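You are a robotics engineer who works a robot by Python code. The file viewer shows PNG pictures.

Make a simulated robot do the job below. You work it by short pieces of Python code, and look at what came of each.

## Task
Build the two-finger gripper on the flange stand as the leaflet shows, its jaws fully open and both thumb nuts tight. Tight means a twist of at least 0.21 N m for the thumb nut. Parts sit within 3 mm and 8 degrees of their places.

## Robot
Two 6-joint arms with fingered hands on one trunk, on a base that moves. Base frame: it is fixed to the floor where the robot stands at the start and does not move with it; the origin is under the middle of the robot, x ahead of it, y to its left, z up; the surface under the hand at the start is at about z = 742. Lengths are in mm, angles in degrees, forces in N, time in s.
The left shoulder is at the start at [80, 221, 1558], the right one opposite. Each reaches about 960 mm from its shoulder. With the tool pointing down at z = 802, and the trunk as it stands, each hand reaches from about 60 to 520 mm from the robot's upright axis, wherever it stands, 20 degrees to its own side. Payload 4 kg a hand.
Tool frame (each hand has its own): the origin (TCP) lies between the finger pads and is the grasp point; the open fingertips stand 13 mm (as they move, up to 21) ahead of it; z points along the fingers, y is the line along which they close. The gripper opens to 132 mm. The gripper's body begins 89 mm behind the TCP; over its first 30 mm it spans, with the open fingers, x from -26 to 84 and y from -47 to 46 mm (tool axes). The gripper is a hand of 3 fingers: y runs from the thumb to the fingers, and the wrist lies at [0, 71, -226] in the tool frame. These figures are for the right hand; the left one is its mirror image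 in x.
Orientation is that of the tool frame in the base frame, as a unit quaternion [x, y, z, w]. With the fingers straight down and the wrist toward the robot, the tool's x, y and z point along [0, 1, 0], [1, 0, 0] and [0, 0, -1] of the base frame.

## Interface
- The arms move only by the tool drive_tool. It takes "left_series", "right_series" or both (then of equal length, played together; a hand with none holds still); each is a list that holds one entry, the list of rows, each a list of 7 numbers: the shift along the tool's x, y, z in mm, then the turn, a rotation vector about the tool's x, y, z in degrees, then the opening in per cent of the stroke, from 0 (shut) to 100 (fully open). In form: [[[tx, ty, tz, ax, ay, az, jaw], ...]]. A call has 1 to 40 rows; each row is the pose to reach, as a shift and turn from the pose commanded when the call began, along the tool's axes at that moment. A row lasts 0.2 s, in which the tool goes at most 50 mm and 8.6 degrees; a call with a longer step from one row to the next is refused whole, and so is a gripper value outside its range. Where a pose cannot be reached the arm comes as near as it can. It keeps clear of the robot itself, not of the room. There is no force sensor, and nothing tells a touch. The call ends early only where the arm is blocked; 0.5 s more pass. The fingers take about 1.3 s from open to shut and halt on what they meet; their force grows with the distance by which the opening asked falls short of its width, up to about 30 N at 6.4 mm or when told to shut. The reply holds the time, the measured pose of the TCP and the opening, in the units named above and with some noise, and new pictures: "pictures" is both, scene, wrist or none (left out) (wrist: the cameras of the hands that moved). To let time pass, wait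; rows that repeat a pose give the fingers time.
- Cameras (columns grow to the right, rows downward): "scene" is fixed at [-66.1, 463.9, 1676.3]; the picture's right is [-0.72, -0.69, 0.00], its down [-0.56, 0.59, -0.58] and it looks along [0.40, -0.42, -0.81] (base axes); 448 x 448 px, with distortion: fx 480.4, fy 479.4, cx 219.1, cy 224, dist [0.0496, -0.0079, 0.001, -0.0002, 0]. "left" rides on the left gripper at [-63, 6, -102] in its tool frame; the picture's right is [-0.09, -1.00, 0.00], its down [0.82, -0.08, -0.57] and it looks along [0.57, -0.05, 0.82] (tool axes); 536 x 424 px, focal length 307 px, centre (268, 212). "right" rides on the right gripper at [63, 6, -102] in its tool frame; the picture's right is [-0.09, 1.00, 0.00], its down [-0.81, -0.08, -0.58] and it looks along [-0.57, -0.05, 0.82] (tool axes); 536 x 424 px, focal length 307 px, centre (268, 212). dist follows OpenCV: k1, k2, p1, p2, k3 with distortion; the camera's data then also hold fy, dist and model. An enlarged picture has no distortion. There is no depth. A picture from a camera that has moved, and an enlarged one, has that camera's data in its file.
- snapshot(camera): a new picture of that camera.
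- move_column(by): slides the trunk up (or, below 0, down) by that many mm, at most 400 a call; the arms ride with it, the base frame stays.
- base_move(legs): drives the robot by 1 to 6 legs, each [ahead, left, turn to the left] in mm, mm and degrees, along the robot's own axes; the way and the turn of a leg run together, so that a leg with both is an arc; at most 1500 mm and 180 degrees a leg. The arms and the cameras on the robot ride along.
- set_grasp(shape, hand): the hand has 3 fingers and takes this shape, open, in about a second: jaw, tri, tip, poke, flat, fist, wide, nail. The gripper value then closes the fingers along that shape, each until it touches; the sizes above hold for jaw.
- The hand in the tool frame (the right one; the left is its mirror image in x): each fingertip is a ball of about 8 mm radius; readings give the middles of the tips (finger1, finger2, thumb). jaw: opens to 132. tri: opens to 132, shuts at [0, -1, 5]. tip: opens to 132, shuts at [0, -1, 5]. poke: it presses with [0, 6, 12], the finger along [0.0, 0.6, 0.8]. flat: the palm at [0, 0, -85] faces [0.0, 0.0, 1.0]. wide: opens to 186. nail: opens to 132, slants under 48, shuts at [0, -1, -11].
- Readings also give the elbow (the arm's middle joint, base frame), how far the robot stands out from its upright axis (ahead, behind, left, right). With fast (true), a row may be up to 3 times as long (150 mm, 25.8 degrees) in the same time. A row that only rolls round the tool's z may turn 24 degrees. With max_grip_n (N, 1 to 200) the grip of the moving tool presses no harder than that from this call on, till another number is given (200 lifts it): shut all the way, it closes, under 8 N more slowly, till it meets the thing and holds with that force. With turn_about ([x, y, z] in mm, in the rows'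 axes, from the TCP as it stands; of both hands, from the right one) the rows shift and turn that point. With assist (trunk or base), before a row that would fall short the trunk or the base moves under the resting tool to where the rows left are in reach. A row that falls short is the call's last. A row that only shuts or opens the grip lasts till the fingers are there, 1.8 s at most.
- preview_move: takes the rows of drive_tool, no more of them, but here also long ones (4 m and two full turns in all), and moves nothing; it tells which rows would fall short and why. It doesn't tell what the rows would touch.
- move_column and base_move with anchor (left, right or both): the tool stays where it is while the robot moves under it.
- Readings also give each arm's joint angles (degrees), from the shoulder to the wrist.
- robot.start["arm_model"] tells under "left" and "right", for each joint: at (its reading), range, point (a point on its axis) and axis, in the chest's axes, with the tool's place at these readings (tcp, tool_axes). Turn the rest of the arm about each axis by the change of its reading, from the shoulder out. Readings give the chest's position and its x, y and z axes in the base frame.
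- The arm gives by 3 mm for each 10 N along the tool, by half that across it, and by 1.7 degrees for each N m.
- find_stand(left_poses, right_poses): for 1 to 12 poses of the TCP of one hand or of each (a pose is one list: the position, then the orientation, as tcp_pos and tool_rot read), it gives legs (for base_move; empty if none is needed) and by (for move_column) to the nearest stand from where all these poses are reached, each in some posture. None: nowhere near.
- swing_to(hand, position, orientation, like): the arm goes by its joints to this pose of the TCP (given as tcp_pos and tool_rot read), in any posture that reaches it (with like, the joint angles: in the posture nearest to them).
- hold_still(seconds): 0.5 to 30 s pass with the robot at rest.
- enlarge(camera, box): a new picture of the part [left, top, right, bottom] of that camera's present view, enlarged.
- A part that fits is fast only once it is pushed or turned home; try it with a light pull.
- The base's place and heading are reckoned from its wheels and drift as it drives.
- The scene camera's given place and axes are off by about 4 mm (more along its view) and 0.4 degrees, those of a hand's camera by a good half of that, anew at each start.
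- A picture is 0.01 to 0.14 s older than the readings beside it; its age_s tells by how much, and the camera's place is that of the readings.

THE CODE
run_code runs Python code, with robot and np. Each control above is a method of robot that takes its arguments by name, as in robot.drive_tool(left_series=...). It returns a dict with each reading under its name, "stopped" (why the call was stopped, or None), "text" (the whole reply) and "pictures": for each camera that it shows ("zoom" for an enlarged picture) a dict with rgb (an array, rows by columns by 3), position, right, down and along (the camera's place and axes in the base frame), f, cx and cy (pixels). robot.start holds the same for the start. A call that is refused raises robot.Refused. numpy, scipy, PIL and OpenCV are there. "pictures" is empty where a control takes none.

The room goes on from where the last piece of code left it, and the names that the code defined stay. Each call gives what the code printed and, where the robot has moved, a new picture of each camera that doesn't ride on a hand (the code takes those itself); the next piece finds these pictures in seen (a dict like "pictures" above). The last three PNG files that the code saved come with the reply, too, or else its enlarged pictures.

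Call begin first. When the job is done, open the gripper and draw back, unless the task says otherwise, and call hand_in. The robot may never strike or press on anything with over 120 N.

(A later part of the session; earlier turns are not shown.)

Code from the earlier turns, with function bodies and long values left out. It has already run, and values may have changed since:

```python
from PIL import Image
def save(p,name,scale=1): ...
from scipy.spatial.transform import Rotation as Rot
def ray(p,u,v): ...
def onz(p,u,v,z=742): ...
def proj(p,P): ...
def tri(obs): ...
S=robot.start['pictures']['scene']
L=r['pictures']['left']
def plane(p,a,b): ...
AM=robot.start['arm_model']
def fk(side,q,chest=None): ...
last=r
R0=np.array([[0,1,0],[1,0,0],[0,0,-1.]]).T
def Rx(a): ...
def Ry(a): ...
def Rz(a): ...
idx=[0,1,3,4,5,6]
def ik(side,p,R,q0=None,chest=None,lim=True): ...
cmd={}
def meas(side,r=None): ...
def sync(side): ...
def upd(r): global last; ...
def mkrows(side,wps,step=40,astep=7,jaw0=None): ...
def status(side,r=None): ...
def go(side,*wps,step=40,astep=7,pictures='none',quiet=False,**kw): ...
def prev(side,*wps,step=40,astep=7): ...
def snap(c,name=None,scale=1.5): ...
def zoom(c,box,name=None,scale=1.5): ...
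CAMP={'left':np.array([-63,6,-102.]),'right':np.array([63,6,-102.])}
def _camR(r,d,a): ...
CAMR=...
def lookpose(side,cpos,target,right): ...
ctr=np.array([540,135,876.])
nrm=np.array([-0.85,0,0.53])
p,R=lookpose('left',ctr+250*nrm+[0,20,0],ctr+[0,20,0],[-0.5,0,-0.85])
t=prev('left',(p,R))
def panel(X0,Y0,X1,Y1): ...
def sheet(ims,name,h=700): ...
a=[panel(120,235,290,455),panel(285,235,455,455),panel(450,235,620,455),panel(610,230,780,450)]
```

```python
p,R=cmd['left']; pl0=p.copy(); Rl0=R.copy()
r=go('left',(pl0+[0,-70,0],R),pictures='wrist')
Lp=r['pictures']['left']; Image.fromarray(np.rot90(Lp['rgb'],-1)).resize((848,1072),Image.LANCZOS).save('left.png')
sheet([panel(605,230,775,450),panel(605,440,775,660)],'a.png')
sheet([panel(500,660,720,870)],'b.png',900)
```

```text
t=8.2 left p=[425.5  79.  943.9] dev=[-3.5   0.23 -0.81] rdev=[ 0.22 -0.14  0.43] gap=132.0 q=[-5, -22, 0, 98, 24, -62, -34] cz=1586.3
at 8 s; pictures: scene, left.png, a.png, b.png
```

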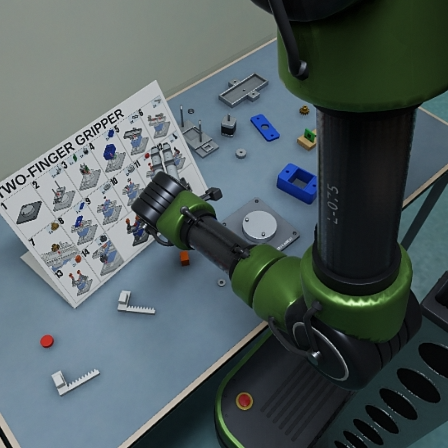

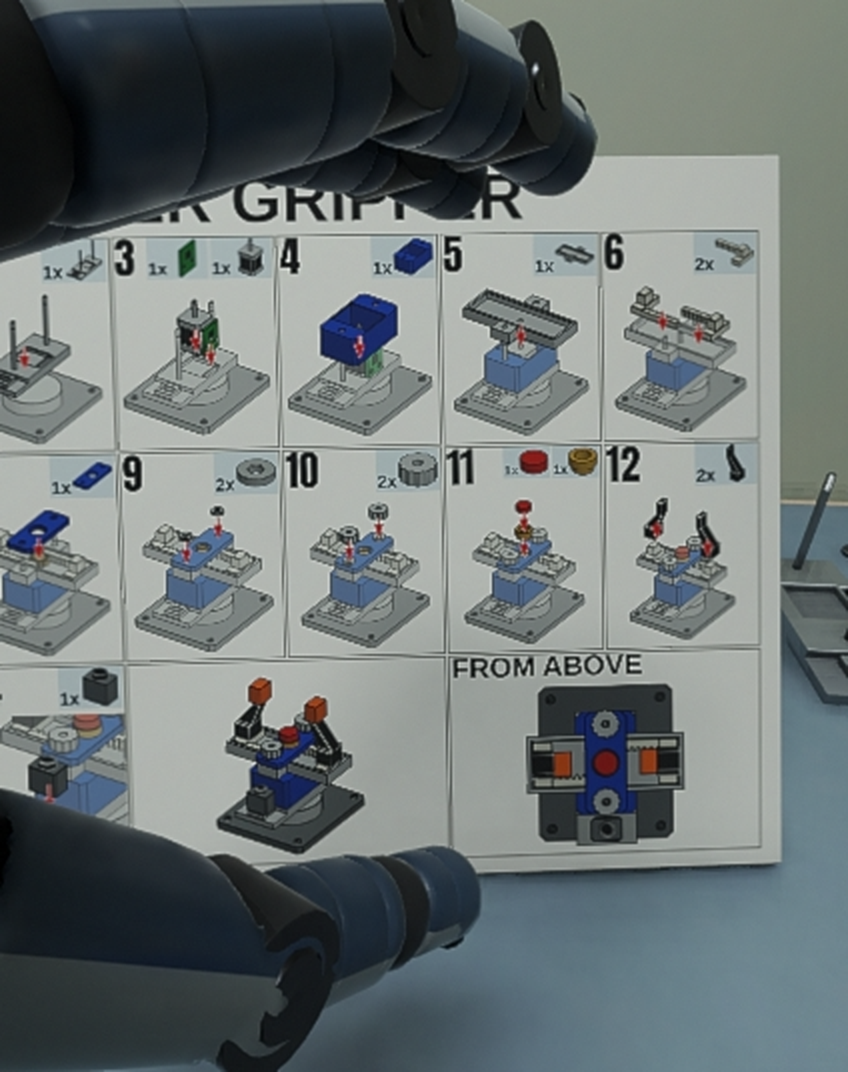

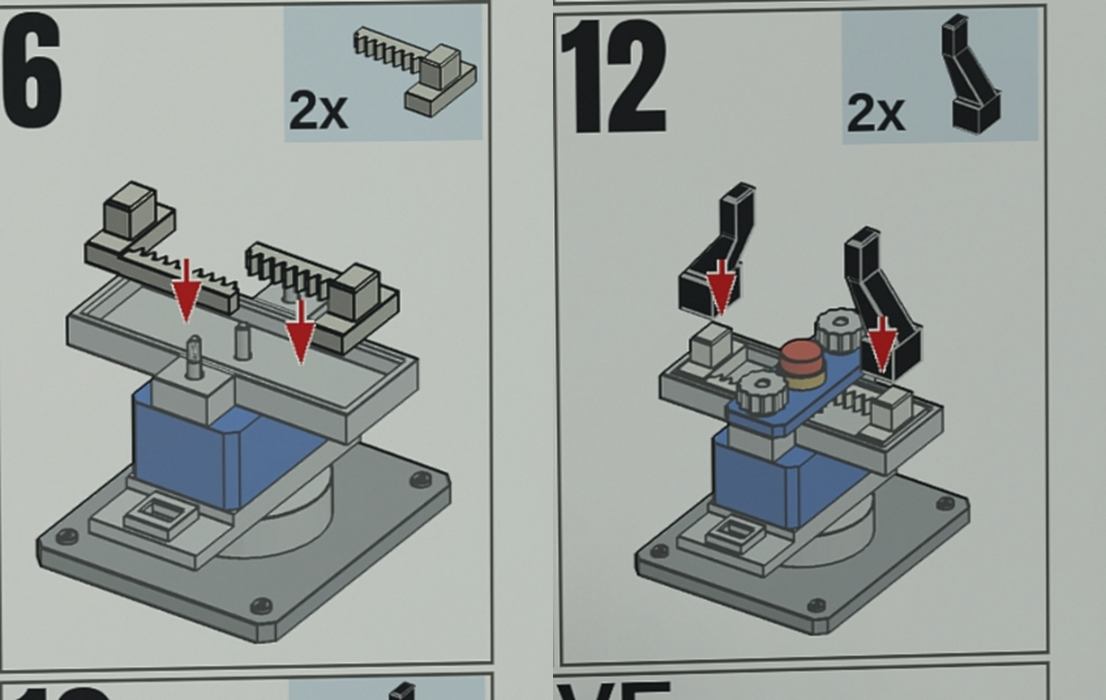

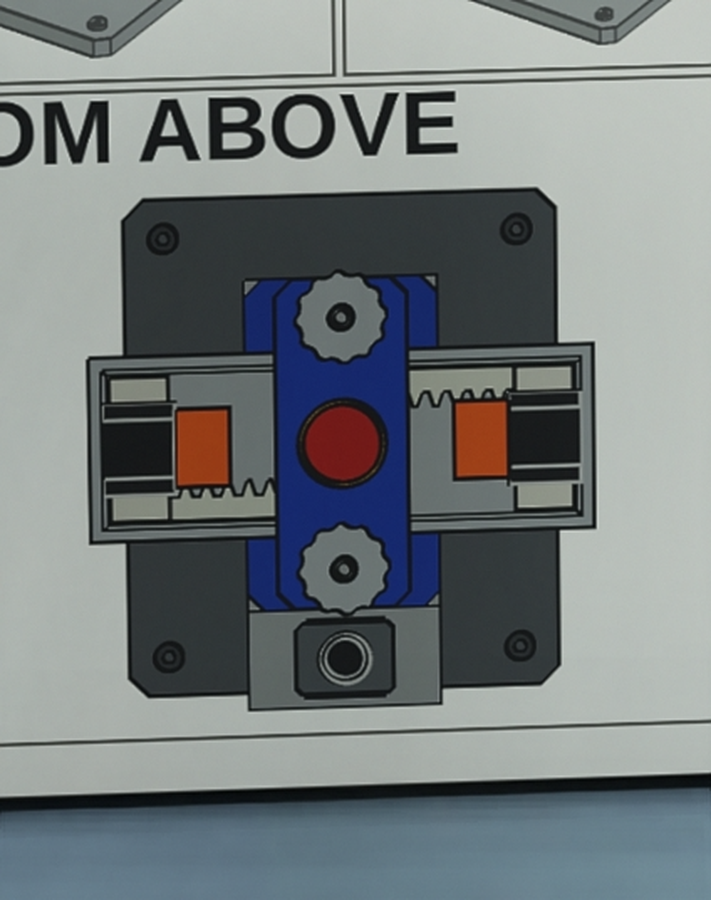

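```python
FA=panel(520,675,700,855)
r=go('left',(pl0+[-5,130,0],Rl0),pictures='wrist')
Lp=r['pictures']['left']; Image.fromarray(np.rot90(Lp['rgb'],-1)).resize((848,1072),Image.LANCZOS).save('left.png')
sheet([panel(270,235,440,455),panel(270,455,440,675)],'a.png')
sheet([panel(280,665,450,875),panel(440,665,610,875)],'b.png')
```

```text
t=10.5 left p=[424.4 275.3 944.3] dev=[ 0.4  -3.47 -0.41] rdev=[ 0.05 -0.28  0.17] gap=132.0 q=[39, -12, 0, 90, 26, -83, -74] cz=1586.3
at 10 s; pictures: scene, left.png, a.png, b.png
```

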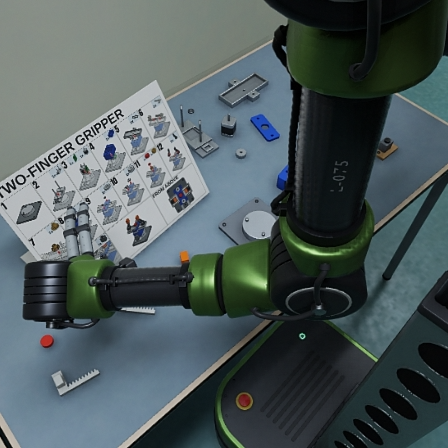

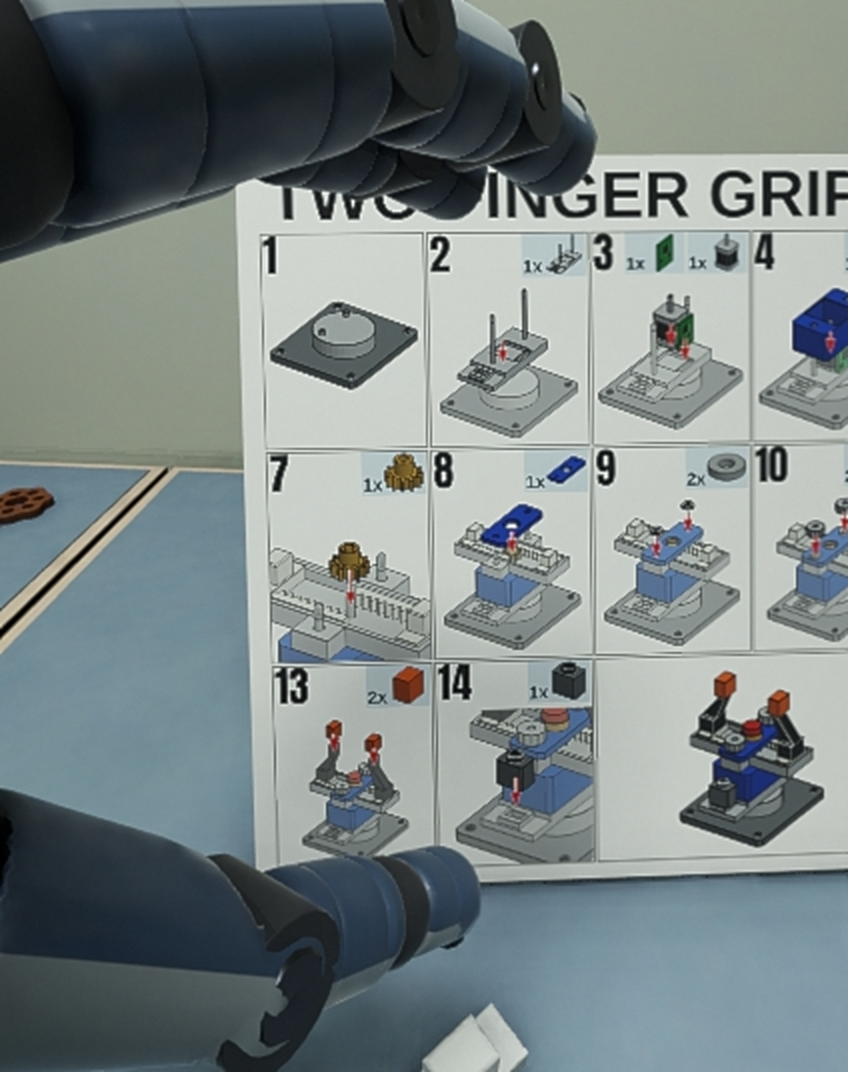

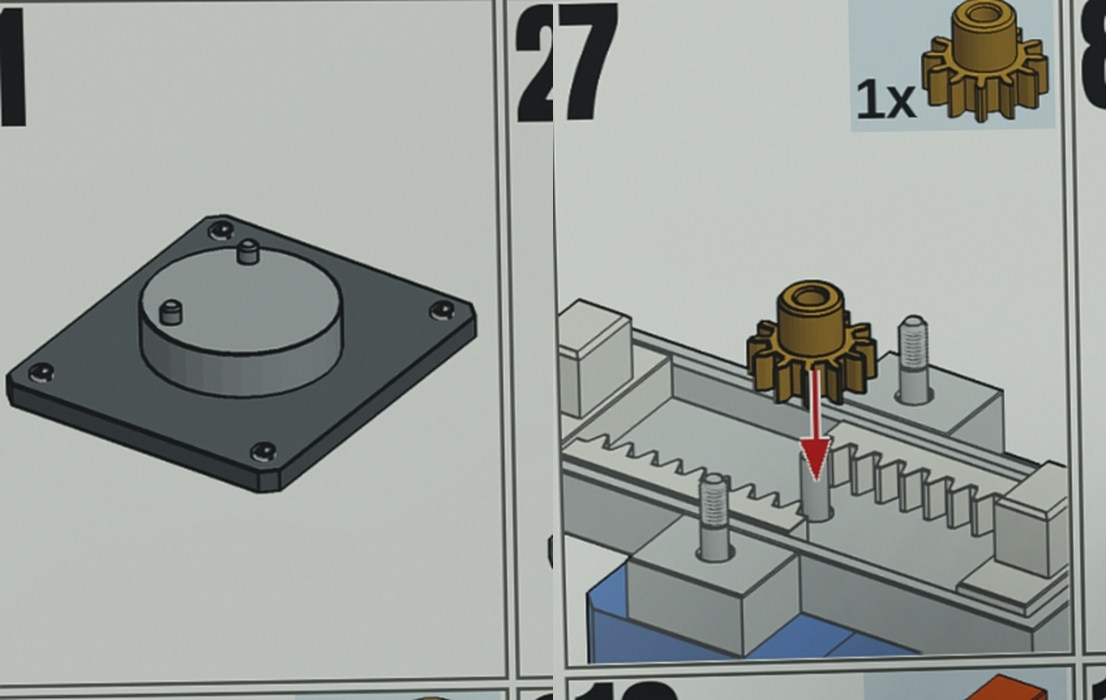

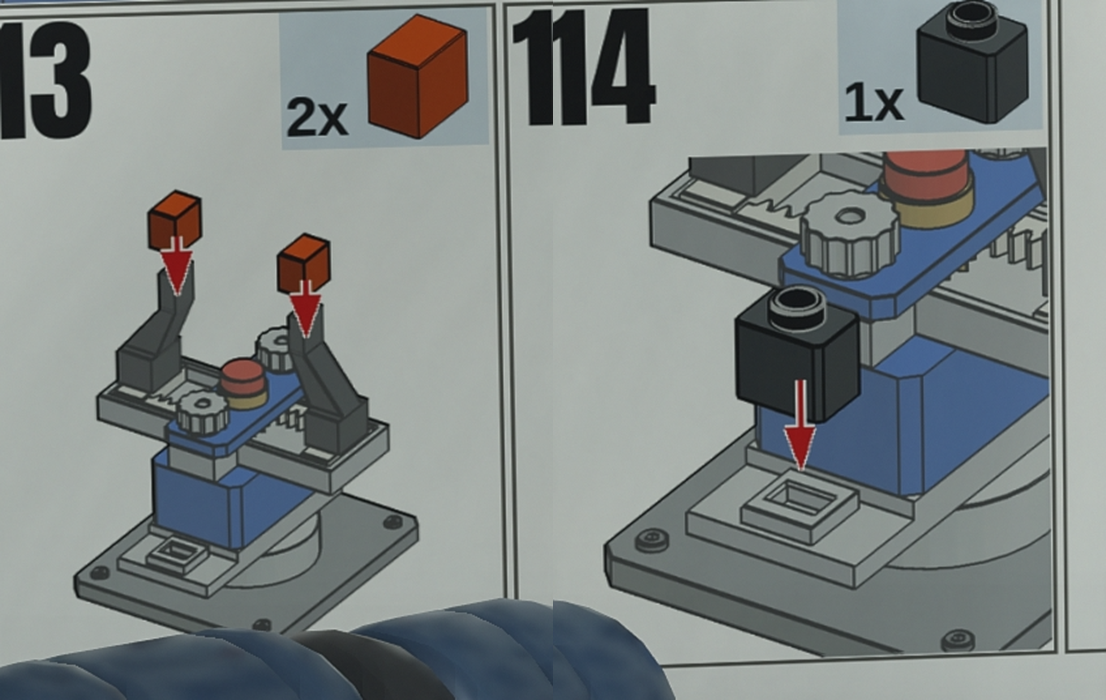

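```python
print('nut2',onz(L,70,121,752))
for uv in [(120,448),(448,165),(18,448),(0,405),(298,31),(180,107)]: print(uv,onz(S,*uv))
# leaflet as a point cloud (face and rear strut)
LEAF=[]
for s in np.linspace(0,1,16):
    for w in np.linspace(0,1,23):
        b=np.array([464.8,346.4,742])*(1-w)+np.array([478.2,-76.6,742])*w
        LEAF.append(b+s*np.array([143,4,270]))
        LEAF.append(b+np.array([190,6,0])*(1-s)+s*0.7*np.array([143,4,270]))
LEAF=np.array(LEAF)
def segd(P,a,b):
    d=b-a;t=np.clip((P-a)@d/(d@d+1e-9),0,1);return np.linalg.norm(P-(a+t[:,None]*d),axis=1).min()
def caps(side,q,gap=132,chest=None):
    p,R,pts=fk(side,q,chest); T=lambda v:p+R@np.array(v,float); sx=1 if side=='right' else -1; g=gap/2+8
    return [(pts[1],pts[3],70),(pts[3],pts[5],58),(pts[5],pts[5]+[0,0,.1],70),(pts[5],T([0,0,-135]),50),(T([0,0,-135]),T([0,0,-100]),48),
            (T([0,35,-85]),T([0,g+15,-35]),26),(T([0,g+15,-35]),T([0,g,0]),22),(T([0,-35,-85]),T([0,-g-15,-35]),15),(T([0,-g-15,-35]),T([0,-g,0]),12),(T([sx*63,6,-102]),T([sx*63,6,-125]),26)]
def check(side,*wps,q0=None,start=None,gap=132,chest=None,verbose=True):
    pa,Ra=start or cmd[side]; q=np.array(q0 if q0 is not None else last[side+'_joint angles'],float); rg=np.array(AM[side]['range'])
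    worst=(1e9,);mm=1e9;out=[]
    for w in wps:
        pb=np.array(w[0],float) if w[0] is not None else pa; Rb=w[1] if len(w)>1 and w[1] is not None else Ra
        rv=Rot.from_matrix(Ra.T@Rb).as_rotvec(); n=int(max(1,np.linalg.norm(pb-pa)/35,np.degrees(np.linalg.norm(rv))/10))
        c=1e9;m=1e9;E=0
        for i in range(1,n+1):
            s=i/n; q,e=ik(side,pa+(pb-pa)*s,Ra@Rot.from_rotvec(rv*s).as_matrix(),q,chest,lim=False); E=max(E,e)
            m=min(m,np.minimum(q-rg[:,0],rg[:,1]-q)[idx].min())
            c=min(c,min(segd(LEAF,a,b)-r_ for a,b,r_ in caps(side,q,gap,chest)))
        if verbose: print('  wp',pb,'q',np.round(q).astype(int).tolist(),'margin %.0f leaf %.0f err %.1f'%(m,c,E))
        out.append((m,c,E)); pa,Ra=pb,Rb
    return out
p1,R1=lookpose('left',np.array([690,170,1230.]),[740,170,742],[-0.2,1,0])
p2,R2=lookpose('left',np.array([690,170,1230.]),[740,170,742],[-1,0,0])
print(p1,R1,p2,R2)
check('left',([420,250,1100],None),([520,200,1130],R2),(p2,R2))
```

```text
nut2 [788.17 271.54 752.  ]
(120, 448) [184.23 456.38 742.  ]
(448, 165) [  96.55 -565.12  742.  ]
(18, 448) [315.55 578.85 742.  ]
(0, 405) [403.61 561.49 742.  ]
(298, 31) [ 751.   -770.92  742.  ]
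(180, 107) [ 764.1  -241.99  742.  ]
[ 696.06  169.2  1110.12] [[ 0.87  0.11 -0.47]
 [ 0.07 -0.99 -0.11]
 [-0.48  0.06 -0.87]] [ 701.79  163.77 1110.71] [[ 0.15  0.99  0.08]
 [ 0.82 -0.08 -0.57]
 [-0.56  0.15 -0.82]]
  wp [ 420.  250. 1100.] q [35, -17, 0, 121, 27, -104, -59] margin 11 leaf 129 err 0.0
  wp [ 520.  200. 1130.] q [12, 21, 0, 88, 29, -147, -12] margin -32 leaf 109 err 0.0
  wp [ 701.79  163.77 1110.71] q [6, 62, 0, 12, 21, -111, -24] margin -28 leaf 77 err 8.4
at 10 s; pictures: none, as the robot has not moved
```

```python
p1,R1=lookpose('left',np.array([720,170,1230.]),[750,170,742],[0.1,-1,0])
print(p1,R1)
path=[([420,250,1060],None),([480,200,1120],R1),(p1,R1)]
check('left',*path)
```

```text
[ 733.58  170.2  1110.73] [[-0.79 -0.03  0.62]
 [ 0.01  1.    0.05]
 [-0.62  0.05 -0.78]]
  wp [ 420.  250. 1060.] q [35, -18, 0, 114, 27, -98, -62] margin 17 leaf 129 err 0.0
  wp [ 480.  200. 1120.] q [8, -17, 0, 127, 42, -81, 73] margin 15 leaf 146 err 0.0
  wp [ 733.58  170.2  1110.73] q [1, 21, 0, 81, 40, -71, 73] margin 25 leaf 85 err 0.0
at 10 s; pictures: none, as the robot has not moved
```

```python
r=go('left',*path,pictures='wrist',step=45,astep=8)
upd(robot.hold_still(seconds=0.5)); status('left')
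B1=snap('left','left.png',2)
```

```text
t=15.7 left p=[ 728.   169.1 1113.8] dev=[-5.58 -1.1   3.07] rdev=[-0.14 -0.15 -0.07] gap=132.0 q=[1, 20, 0, 84, 40, -72, 74] cz=1586.4
t=16.2 left p=[ 729.6  167.1 1111.8] dev=[-3.98 -3.1   1.07] rdev=[-0.14 -0.15 -0.07] gap=132.0 q=[1, 20, 0, 84, 40, -72, 74] cz=1585.8
at 16 s; pictures: scene, left.png
```

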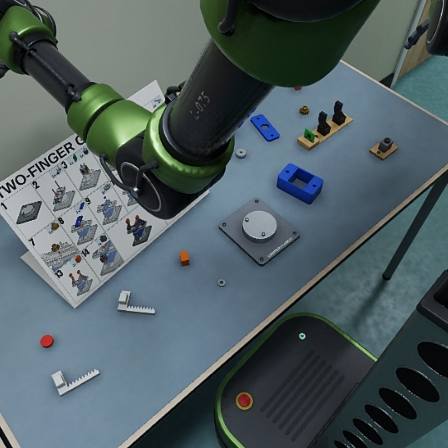

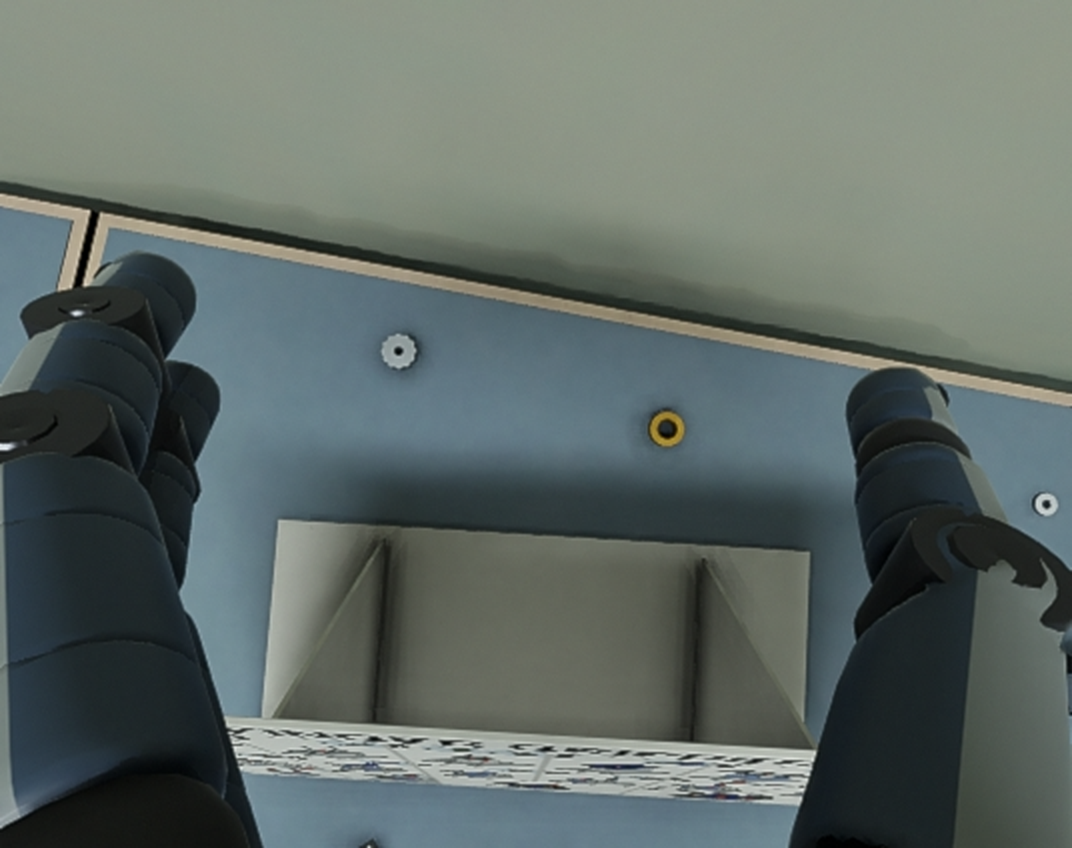

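```python
for n,uv in dict(nut2=(399,351),bush=(667,428),washer2=(1045,504),leafback1=(279,520),leafback2=(809,551),edge1=(100,213),edge2=(1070,392)).items(): print(n,onz(B1,uv[0]/2,uv[1]/2,752 if n in('nut2','bush') else 742))
for i in range(6):
    r=upd(robot.hold_still(seconds=0.5)); status('left'); print(r['chest position'],r['chest axes'],r['robot x, y, heading'],r['right_tcp_pos'])
r=robot.snapshot(camera='left'); print(r['text'], {k:v for k,v in r['pictures']['left'].items() if k!='rgb'})
```

```text
nut2 [791.35 279.18 752.  ]
bush [752.26  63.83 752.  ]
washer2 [ 722.92 -245.13  742.  ]
leafback1 [649.85 360.07 742.  ]
leafback2 [667.11 -59.17 742.  ]
edge1 [880.16 534.23 742.  ]
edge2 [ 814.98 -260.85  742.  ]
t=16.7 left p=[ 729.4  167.1 1111.7] dev=[-4.18 -3.1   0.97] rdev=[-0.14 -0.15 -0.07] gap=132.0 q=[1, 20, 0, 84, 40, -72, 74] cz=1585.8
[3.8, -1.0, 1585.8] [[1.0, 0.0, -0.0023], [0.0, 1.0, 0.0009], [0.0023, -0.0009, 1.0]] [0.0, -2.9, 0.1] [245.2, -613.1, 969.7]
t=17.2 left p=[ 729.2  167.1 1111.9] dev=[-4.38 -3.1   1.17] rdev=[-0.14 -0.15 -0.07] gap=132.0 q=[1, 20, 0, 84, 40, -72, 74] cz=1585.8
[3.6, -0.9, 1585.8] [[1.0, 0.0, -0.0021], [0.0, 1.0, 0.0009], [0.0021, -0.0009, 1.0]] [0.0, -2.9, 0.1] [245.1, -613.2, 969.8]
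t=17.8 left p=[ 729.3  167.1 1111.8] dev=[-4.28 -3.1   1.07] rdev=[-0.14 -0.15 -0.07] gap=132.0 q=[1, 20, 0, 84, 40, -72, 74] cz=1585.8
[3.7, -1.0, 1585.8] [[1.0, 0.0, -0.0022], [0.0, 1.0, 0.0009], [0.0022, -0.0009, 1.0]] [0.0, -2.9, 0.1] [245.1, -613.2, 969.8]
t=18.3 left p=[ 729.3  167.1 1111.8] dev=[-4.28 -3.1   1.07] rdev=[-0.14 -0.15 -0.07] gap=132.0 q=[1, 20, 0, 84, 40, -72, 74] cz=1585.8
[3.7, -1.0, 1585.8] [[1.0, 0.0, -0.0022], [0.0, 1.0, 0.0009], [0.0022, -0.0009, 1.0]] [0.0, -2.9, 0.1] [245.1, -613.2, 969.8]
t=18.8 left p=[ 729.3  167.1 1111.9] dev=[-4.28 -3.1   1.17] rdev=[-0.14 -0.15 -0.07] gap=132.0 q=[1, 20, 0, 84, 40, -72, 74] cz=1585.8
[3.7, -1.0, 1585.8] [[1.0, 0.0, -0.0022], [0.0, 1.0, 0.0009], [0.0022, -0.0009, 1.0]] [0.0, -2.9, 0.1] [245.1, -613.2, 969.8]
t=19.3 left p=[ 729.3  167.1 1111.9] dev=[-4.28 -3.1   1.17] rdev=[-0.14 -0.15 -0.07] gap=132.0 q=[1, 20, 0, 84, 40, -72, 74] cz=1585.8
[3.7, -1.0, 1585.8] [[1.0, 0.0, -0.0022], [0.0, 1.0, 0.0009], [0.0022, -0.0009, 1.0]] [0.0, -2.9, 0.1] [245.1, -613.2, 969.8]
taken {'position': array([ 716. ,  168.8, 1230.8]), 'right': array([ 0.1 , -0.99,  0.01]), 'down': array([-0.99, -0.1 , -0.06]), 'along': array([ 0.06, -0.01, -1.  ]), 'f': 306.6, 'cx': 268.0, 'cy': 212.0, 'age_s': 0.119}
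at 19 s; pictures: scene
```

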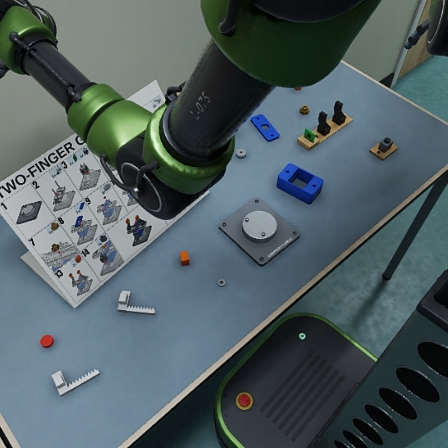

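```python
sync('left');sync('right')
pL,RL=lookpose('left',np.array([400,380,1080.]),[400,380,742],[0,-1,0])
path=[([480,200,1120],None),(pL+[0,0,100],RL),(pL,RL)]
check('left',*path)
r=go('left',*path,step=45,astep=8); upd(robot.hold_still(seconds=0.5)); status('left')
SL=snap('left','left.png',2)
pR,RR=lookpose('right',np.array([330,-150,1050.]),[330,-150,742],[0,-1,0])
print(pR,RR)
path=[([300,-450,950],RR),(pR,RR)]
check('right',*path)
```

```text
wp [ 480.  200. 1120.] q [8, -17, 0, 127, 42, -81, 73] margin 20 leaf 85 err 0.0
  wp [ 406.23  379.57 1060.13] q [48, -11, 0, 114, 50, -111, 39] margin 4 leaf 153 err 0.0
  wp [406.23 379.57 960.13] q [48, -11, 0, 97, 47, -100, 26] margin 9 leaf 146 err 0.0
t=22.6 left p=[404.1 384.7 955.6] dev=[-2.13  5.13 -4.53] rdev=[-0.03  0.06  0.25] gap=132.0 q=[50, -10, 0, 96, 46, -100, 25] cz=1585.5
t=23.1 left p=[404.  384.4 955.9] dev=[-2.23  4.83 -4.23] rdev=[0.12 0.2  0.18] gap=132.0 q=[49, -10, 0, 96, 46, -100, 25] cz=1585.5
[ 337.06 -149.57  930.17] [[ 0.81  0.08  0.58]
 [ 0.09 -1.    0.  ]
 [ 0.57  0.05 -0.82]]
  wp [ 300. -450.  950.] q [72, -9, 0, 93, 39, -115, 7] margin -11 leaf 385 err 0.0
  wp [ 337.06 -149.57  930.17] q [0, -35, 0, 107, 51, -55, 48] margin 3 leaf 204 err 0.0
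at 23 s; pictures: scene, left.png
```

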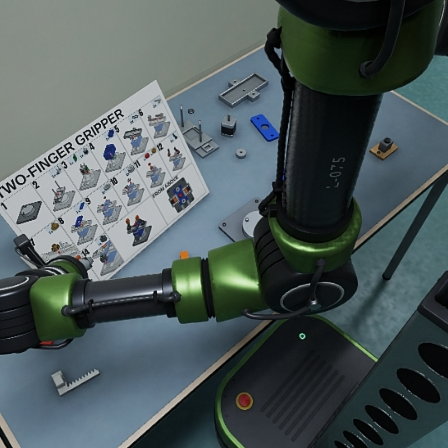

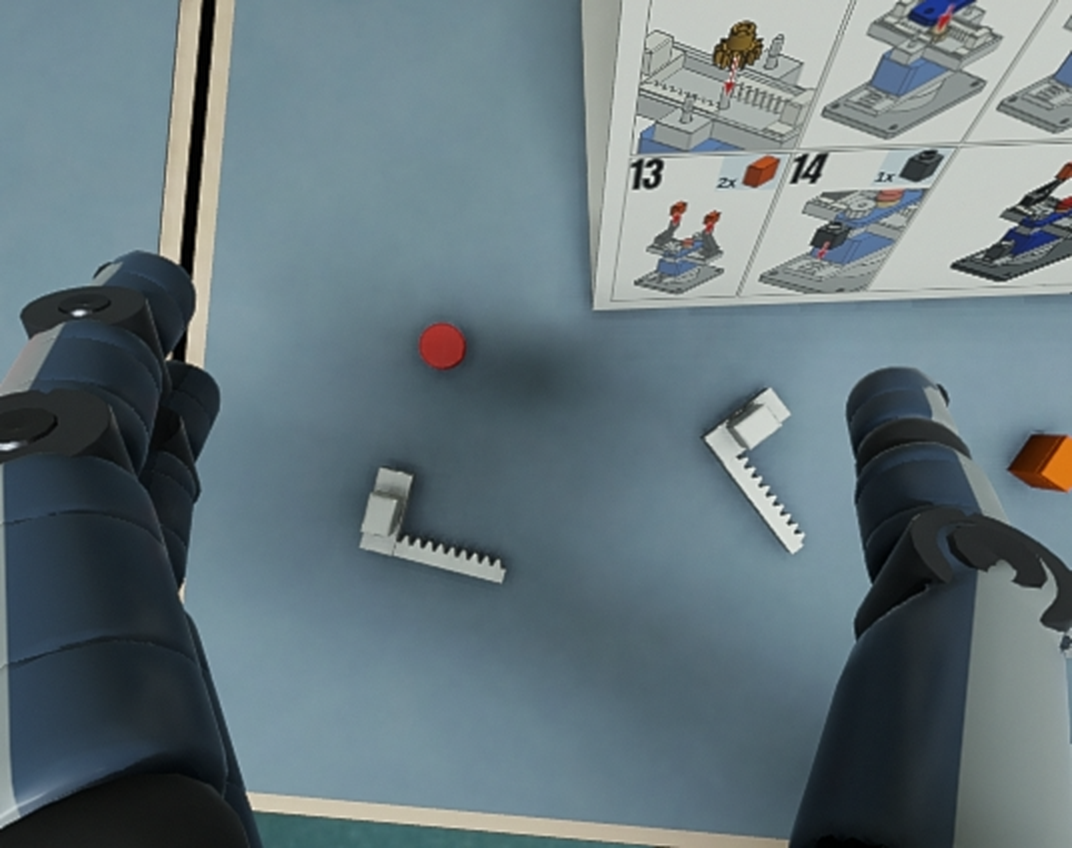

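```python
for mid in [([290,-480,920],Rz(-30)@Ry(-20)@R0),([320,-420,900],Rz(-30)@Ry(-20)@R0)]:
    path=[mid,([337,-300,930],RR),(pR,RR)]
    o=check('right',*path)
    if min(x[0] for x in o)>2: break
t=prev('right',*path)
if 'fall short' not in t:
    go('right',*path); upd(robot.hold_still(seconds=0.5)); status('right')
    SR=snap('right','right.png',2)
```

```text
wp [ 290. -480.  920.] q [52, -8, 0, 96, -8, -106, -22] margin 3 leaf 418 err 0.0
  wp [ 337. -300.  930.] q [49, -25, 0, 102, 46, -94, 20] margin 6 leaf 252 err 0.0
  wp [ 337.06 -149.57  930.17] q [0, -35, 0, 107, 51, -55, 48] margin 28 leaf 204 err 0.0
right hand would fall short: row 16, 17, 18, 19 (row 16: the arm would meet the robot's body; short by 39.0 mm and 0.0 degrees; another posture of the arm reaches the last pose; with assist the robot looks for a place from which the rows are in reach)
right fingertips at the last pose, as now bent (base frame): [[354.0, -221.0, 937.0], [335.0, -223.0, 923.0], [333.0, -74.0, 923.0]]
at 23 s; pictures: scene
```

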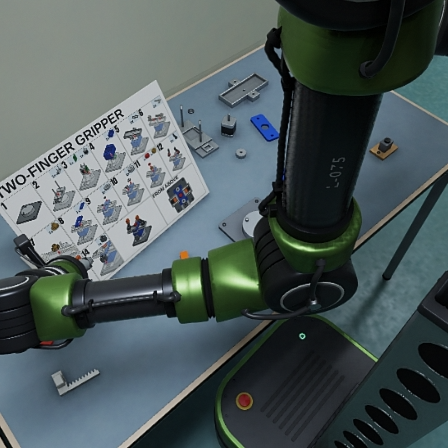

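```python
pR,RR=lookpose('right',np.array([520,-350,1070.]),[520,-350,742],[0,-1,0])
path=[([290,-480,920],Rz(-30)@Ry(-20)@R0),([420,-380,940],RR),(pR,RR)]
check('right',*path)
t=prev('right',*path)
if 'fall short' not in t:
    go('right',*path); upd(robot.hold_still(seconds=0.5)); status('right')
    SR=snap('right','right.png',2)
```

```text
wp [ 290. -480.  920.] q [52, -8, 0, 96, -8, -106, -22] margin 3 leaf 418 err 0.0
  wp [ 420. -380.  940.] q [47, -9, 0, 91, 47, -97, 25] margin 5 leaf 262 err 0.0
  wp [ 527.06 -349.57  950.17] q [32, 1, 0, 83, 49, -86, 36] margin 22 leaf 192 err 0.0
every row is in reach
right fingertips at the last pose, as now bent (base frame): [[544.0, -421.0, 958.0], [525.0, -423.0, 944.0], [523.0, -274.0, 944.0]]
t=28.0 right p=[ 524.8 -351.3  949.5] dev=[-2.26 -1.73 -0.67] rdev=[-0.27 -0.12 -0.01] gap=131.7 q=[32, 0, 0, 84, 49, -86, 35] cz=1585.5
t=28.5 right p=[ 524.8 -351.3  949.5] dev=[-2.26 -1.73 -0.67] rdev=[-0.13 -0.01 -0.08] gap=131.7 q=[32, 0, 0, 84, 49, -86, 35] cz=1585.5
at 29 s; pictures: scene, right.png
```

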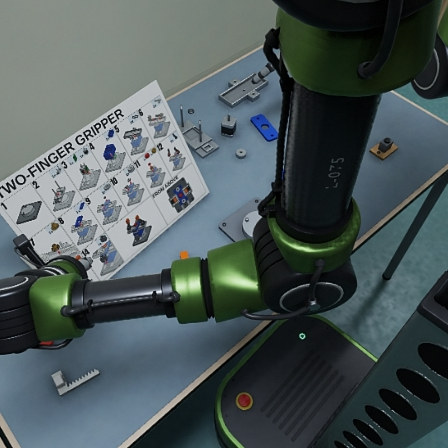

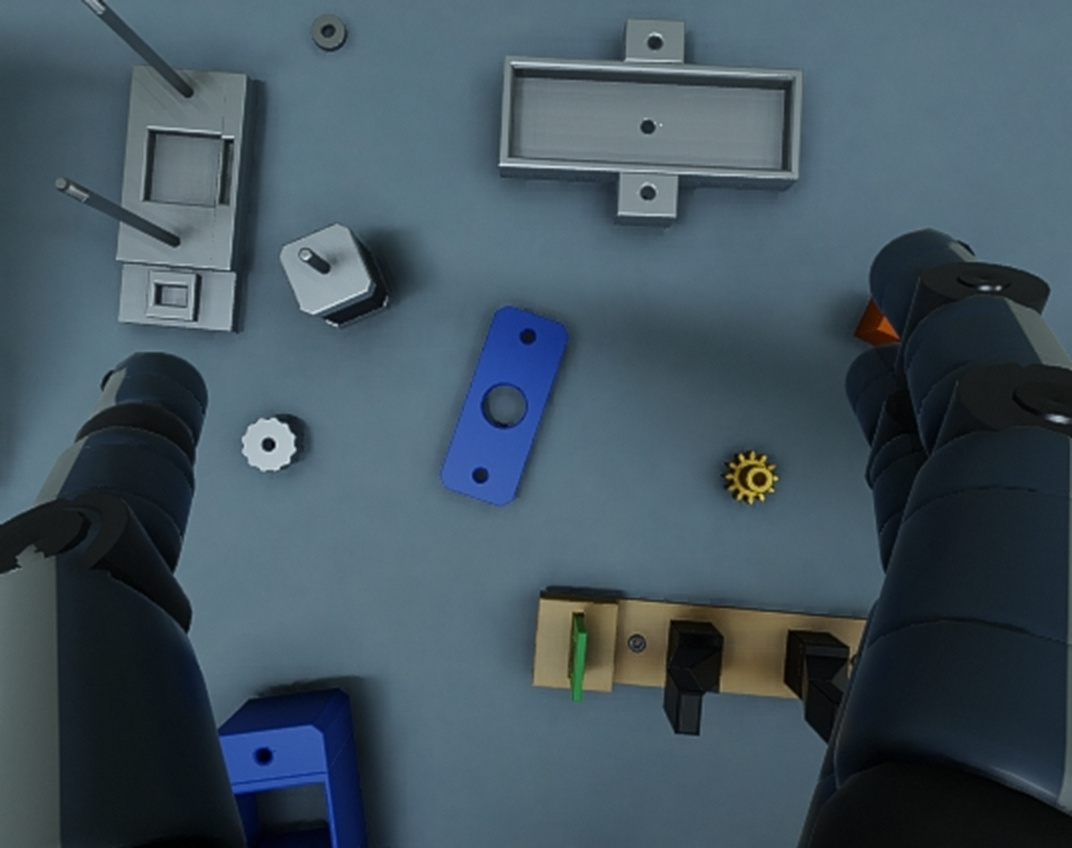

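```python
def Rv(yaw): return Rz(yaw)@R0
def chest_at(z,dx=0,dy=0):
    return {'chest position':[last['chest position'][0]+dx,last['chest position'][1]+dy,z],'chest axes':last['chest axes']}
def qguess(side,p,yaw,ch):
    s=1 if side=='left' else -1
    az=np.degrees(np.arctan2(p[1]-ch['chest position'][1]-s*221,p[0]-ch['chest position'][0]-76))
    return [s*az,0,0,80,0,-80,-(yaw-az)*s]
def reachmap(side,p,zs,yaws=range(-180,180,15),dx=0,dy=0):
    rg=np.array(AM[side]['range'])
    for z in zs:
        ch=chest_at(z,dx,dy); s=''
        for yaw in yaws:
            q0=qguess(side,p,yaw,ch); q0[6]=(q0[6]+180)%360-180
            q,e=ik(side,np.array(p,float),Rv(yaw),q0,ch,lim=False); q[6]=(q[6]+180)%360-180
            m=np.minimum(q-rg[:,0],rg[:,1]-q)[idx].min()
            c=min(segd(LEAF,a,b)-r_ for a,b,r_ in caps(side,q,60,ch))
            s+= ' ' if e>1 else ('j' if m<3 else ('L' if c<10 else ('b' if q[1]<-27 else 'O')))
        print(f'  z{z}: |{s}|')
print('         |'+'-180  -90   0     90    |')
for n,p in dict(flange_lo=(311,-67,780),flange_hi=(311,-67,930),base=(618,-178,750),motor=(595,-262,770),rail=(672,-410,750),housing=(327,-243,770),plate=(530,-340,750),gear=(492,-470,755),board=(400,-375,775),cam=(247,-502,770),pad2=(575,-540,755),washer2=(725,-247,750)).items():
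    print(n); reachmap('right',p,[1585,1480,1380,1280])
```

```text
|-180  -90   0     90    |
flange_lo
  z1585: |OOOOOOOOOOOOOOOOOOOOOOOO|
  z1480: |OOjOOOOOOOOOjjjjjjOOOOOO|
  z1380: |OOjOOOOOOOjjjjjjjjjjOOOO|
  z1280: |OOjOOOOOjjjjjjjjjjjjjOOO|
flange_hi
  z1585: |OOjOOOOOOOOjjjjjjjjOOOOO|
  z1480: |OOjOOOOOOjjjjjjjjjjjjOOO|
  z1380: |OOjOOOOOjjjjjjjjjjjjjjOO|
  z1280: |jjjjjjjjjjjjjjjjjjjjjjjj|
base
  z1585: |                        |
  z1480: |jOOOO               LLLO|
  z1380: |jOOOOOOOOO     LLLLLLLLO|
  z1280: |jOOOOOOOjjjjjjjjjLLLLLLO|
motor
  z1585: |                        |
  z1480: |jOOOOOO          OOOOOOO|
  z1380: |jOOOOOOOOjjjjjjOOOOOOOOO|
  z1280: |jOOOOOOjjjjjjjjjjOOOOOOO|
rail
  z1585: |                        |
  z1480: |                        |
  z1380: |OOOO               OOOOj|
  z1280: |OOOOOOO         OOOOOOOj|
housing
  z1585: |OOOOOOOOOOOOOOOOOOOOOOOO|
  z1480: |bOOOOOOOOjjjjjjOOOOOOOOb|
  z1380: |jbbOOOOjjjjjjjjjjOOOObbb|
  z1280: |jbbOOOjjjjjjjjjjjjjOObbb|
plate
  z1585: |                        |
  z1480: |OOOOOOOO       OOOOOOOOj|
  z1380: |OOOOOOOOjjjjjjjOOOOOOOOj|
  z1280: |OOOOOOjjjjjjjjjjjOOOOOOj|
gear
  z1585: |                        |
  z1480: |OOOOOO        OOOOOOOOjO|
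  z1380: |OOOOOOOjjjjjjjOOOOOOOOjO|
  z1280: |OOOOOjjjjjjjjjjjOOOOOOjO|
board
  z1585: |OOOOOOOOO   OOOOOOOOOOOO|
  z1480: |OOOOOOOOjjjjjOOOOOOOOOjO|
  z1380: |OOOOOOjjjjjjjjjjOOOOOOjO|
  z1280: |OOOOOjjjjjjjjjjjjOOOOOjO|
cam
  z1585: |OOOOOOOOOOOOOOOOOOOOjOOO|
  z1480: |OOOOOOjjjjjOOOOOOOOOjOOO|
  z1380: |OOOOjjjjjjjjjOOOOOOOjOOO|
  z1280: |OOjjjjjjjjjjjjjOOOOOjOOO|
pad2
  z1585: |                        |
  z1480: |                      O |
  z1380: |OOOOO           OOOOOOjO|
  z1280: |OOOOOOOjO   jOOOOOOOOOjO|
washer2
  z1585: |                        |
  z1480: |                        |
  z1380: |jOO                  OOO|
  z1280: |jOOOOOO           OOOOOO|
at 29 s; pictures: none, as the robot has not moved
```

```python
sync('left');sync('right')
RLpark=Rz(60)@cmd['left'][1]
path=[([330,520,1000],Rz(30)@cmd['left'][1]),([220,640,1060],RLpark)]
o=check('left',*path); t=prev('left',*path)
if 'fall short' not in t: go('left',*path)
path=[([400,-200,920],Rv(-90)),([311,-67,880],Rv(-90))]
o=check('right',*path); t=prev('right',*path)
if 'fall short' not in t:
    go('right',*path); upd(robot.hold_still(seconds=0.5)); status('right')
    F0=snap('right','right.png',2)
```

```text
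wp [ 330.  520. 1000.] q [70, -10, 0, 103, 48, -98, 37] margin 15 leaf 157 err 0.0
  wp [ 220.  640. 1060.] q [87, -5, 0, 108, 48, -96, 54] margin 17 leaf 260 err 0.0
every row is in reach
left fingertips at the last pose, as now bent (base frame): [[170.0, 692.0, 1069.0], [159.0, 676.0, 1055.0], [287.0, 600.0, 1056.0]]
t=31.4 left p=[ 223.7  638.6 1063.1] dev=[ 3.7 -1.4  3.1] rdev=[-0.06 -0.28 -0.02] gap=132.0 q=[87, -5, 0, 108, 49, -96, 54] cz=1586.8
  wp [ 400. -200.  920.] q [9, -8, 0, 93, 39, -92, 80] margin 23 leaf 145 err 0.0
  wp [311. -67. 880.] q [-19, -18, 0, 95, 41, -68, 96] margin 28 leaf 156 err 0.0
every row is in reach
right fingertips at the last pose, as now bent (base frame): [[324.0, -139.0, 876.0], [300.0, -139.0, 876.0], [312.0, 10.0, 877.0]]
t=34.2 right p=[310.5 -63.4 875.2] dev=[-0.5  3.6 -4.8] rdev=[-0.11 -0.   -0.11] gap=131.7 q=[-21, -18, 0, 94, 41, -67, 97] cz=1585.5
t=34.7 right p=[310.6 -63.7 875.2] dev=[-0.4  3.3 -4.8] rdev=[ 0.11  0.11 -0.  ] gap=131.7 q=[-20, -18, 0, 94, 41, -67, 97] cz=1585.5
at 35 s; pictures: scene, right.png
```

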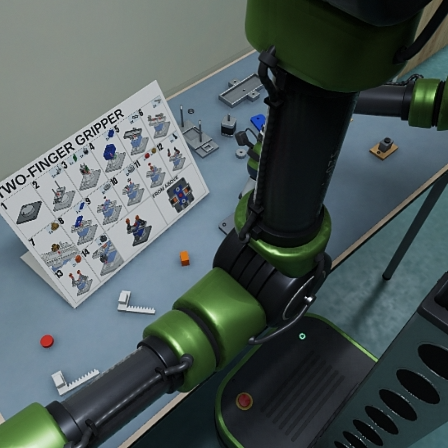

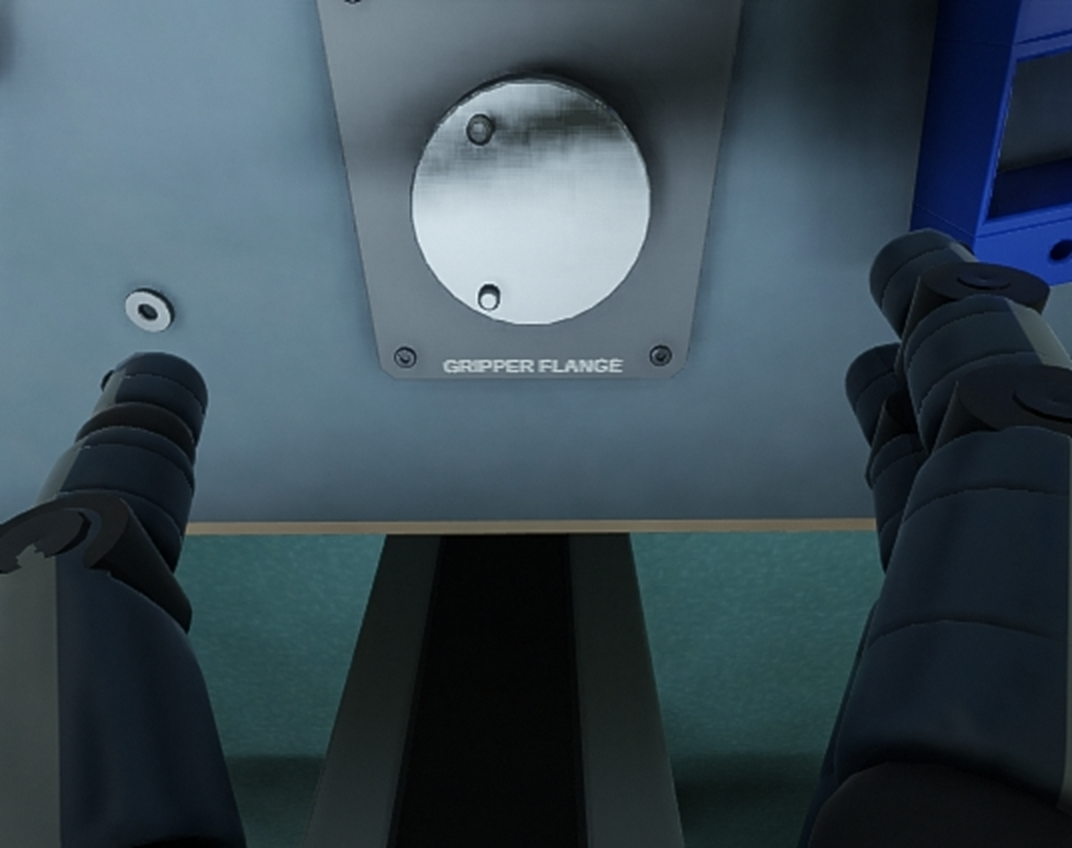

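```python
import pickle
sync('left')
path=[([110,850,1150],Rz(25)@RLpark)]
o=check('left',*path); t=prev('left',*path)
if 'fall short' not in t: go('left',*path)
def zoomat(c,P,size_mm,p=None,name=None,scale=1.5,minw=90):
    p=p or snap(c); uv=proj(p,P); d=(np.array(P,float)-p['position'])@p['along']; H,W=p['rgb'].shape[:2]
    w=min(W,max(size_mm*p['f']/d,minw if c!='scene' else 75)); h=w*H/W
    x0=np.clip(uv[0]-w/2,0,W-w); y0=np.clip(uv[1]-h/2,0,H-h)
    z=zoom(c,[x0,y0,x0+w,y0+h],name,scale); z['cam']=c; return z
def settle(t=0.5): return upd(robot.hold_still(seconds=t))
views=[]
def grab(side,P=(305,-67,752),size=210):
    settle(); p=snap(side); z=zoomat(side,P,size,p); views.append(dict(side=side,full=p,zoom=z,tcp=meas(side),q=last[side+'_joint angles'])); status(side)
sync('right')
for pos,yaw in [([330,-67,880],-90),([325,-40,880],-140),([311,-95,870],-30),([300,-90,860],20),([290,-67,860],80),([295,-50,880],130)]:
    o=check('right',(pos,Rv(yaw)),verbose=False); print(o)
    if o[0][0]<2: continue
    go('right',(pos,Rv(yaw)),quiet=True); grab('right')
Image.fromarray(np.vstack([np.hstack([v['zoom']['rgb'] for v in views[i:i+3]]) for i in (0,len(views)-3)])).save('a.png')
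```

```text
wp [ 110.  850. 1150.] q [95, 23, 0, 88, 44, -89, 70] margin 12 leaf 408 err 0.0
every row is in reach
left fingertips at the last pose, as now bent (base frame): [[39.0, 875.0, 1155.0], [35.0, 855.0, 1142.0], [184.0, 841.0, 1141.0]]
t=36.7 left p=[ 111.9  850.9 1146.7] dev=[ 1.9  0.9 -3.3] rdev=[-0.38  0.11 -0.08] gap=132.0 q=[96, 23, 0, 87, 44, -89, 70] cz=1585.9
[(np.float64(45.584318157822935), np.float64(161.8558192539555), 3.2845925730659895e-13)]
t=38.0 right p=[330.6 -65.6 882.6] dev=[0.6 1.4 2.6] rdev=[ 0.11  0.11 -0.  ] gap=131.7 q=[-18, -16, 0, 94, 41, -69, 96] cz=1586.0
[(np.float64(0.980590681374423), np.float64(135.79891666447782), 4.72836191370783e-10)]
[(np.float64(10.160706263417467), np.float64(139.19238398542615), 4.745350367061037e-13)]
t=40.6 right p=[312.8 -96.3 874.8] dev=[ 1.8 -1.3  4.8] rdev=[-0.26 -0.02  0.1 ] gap=131.7 q=[-17, -9, 0, 87, 29, -106, 48] cz=1586.0
[(np.float64(0.21649821585374696), np.float64(124.00420461269096), 4.901157420106567e-13)]
[(np.float64(-0.9294453450202553), np.float64(123.6710524379885), 4.2467357808829007e-13)]
[(np.float64(-2.54851414747057), np.float64(123.46689256169947), 7.534902536076816e-13)]
Traceback (most recent call last):
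  File "code22", line 21, in <module>
    Image.fromarray(np.vstack([np.hstack([v['zoom']['rgb'] for v in views[i:i+3]]) for i in (0,len(views)-3)])).save('a.png')
                    ~~~~~~~~~^^^^^^^^^^^^^^^^^^^^^^^^^^^^^^^^^^^^^^^^^^^^^^^^^^^^^^^^^^^^^^^^^^^^^^^^^^^^^^^^^
ValueError: all the input array dimensions except for the concatenation axis must match exactly, but along dimension 1, the array at index 0 has size 1072 and the array at index 1 has size 536
at 41 s; pictures: scene, 078_zoom.png, 082_zoom.png
```

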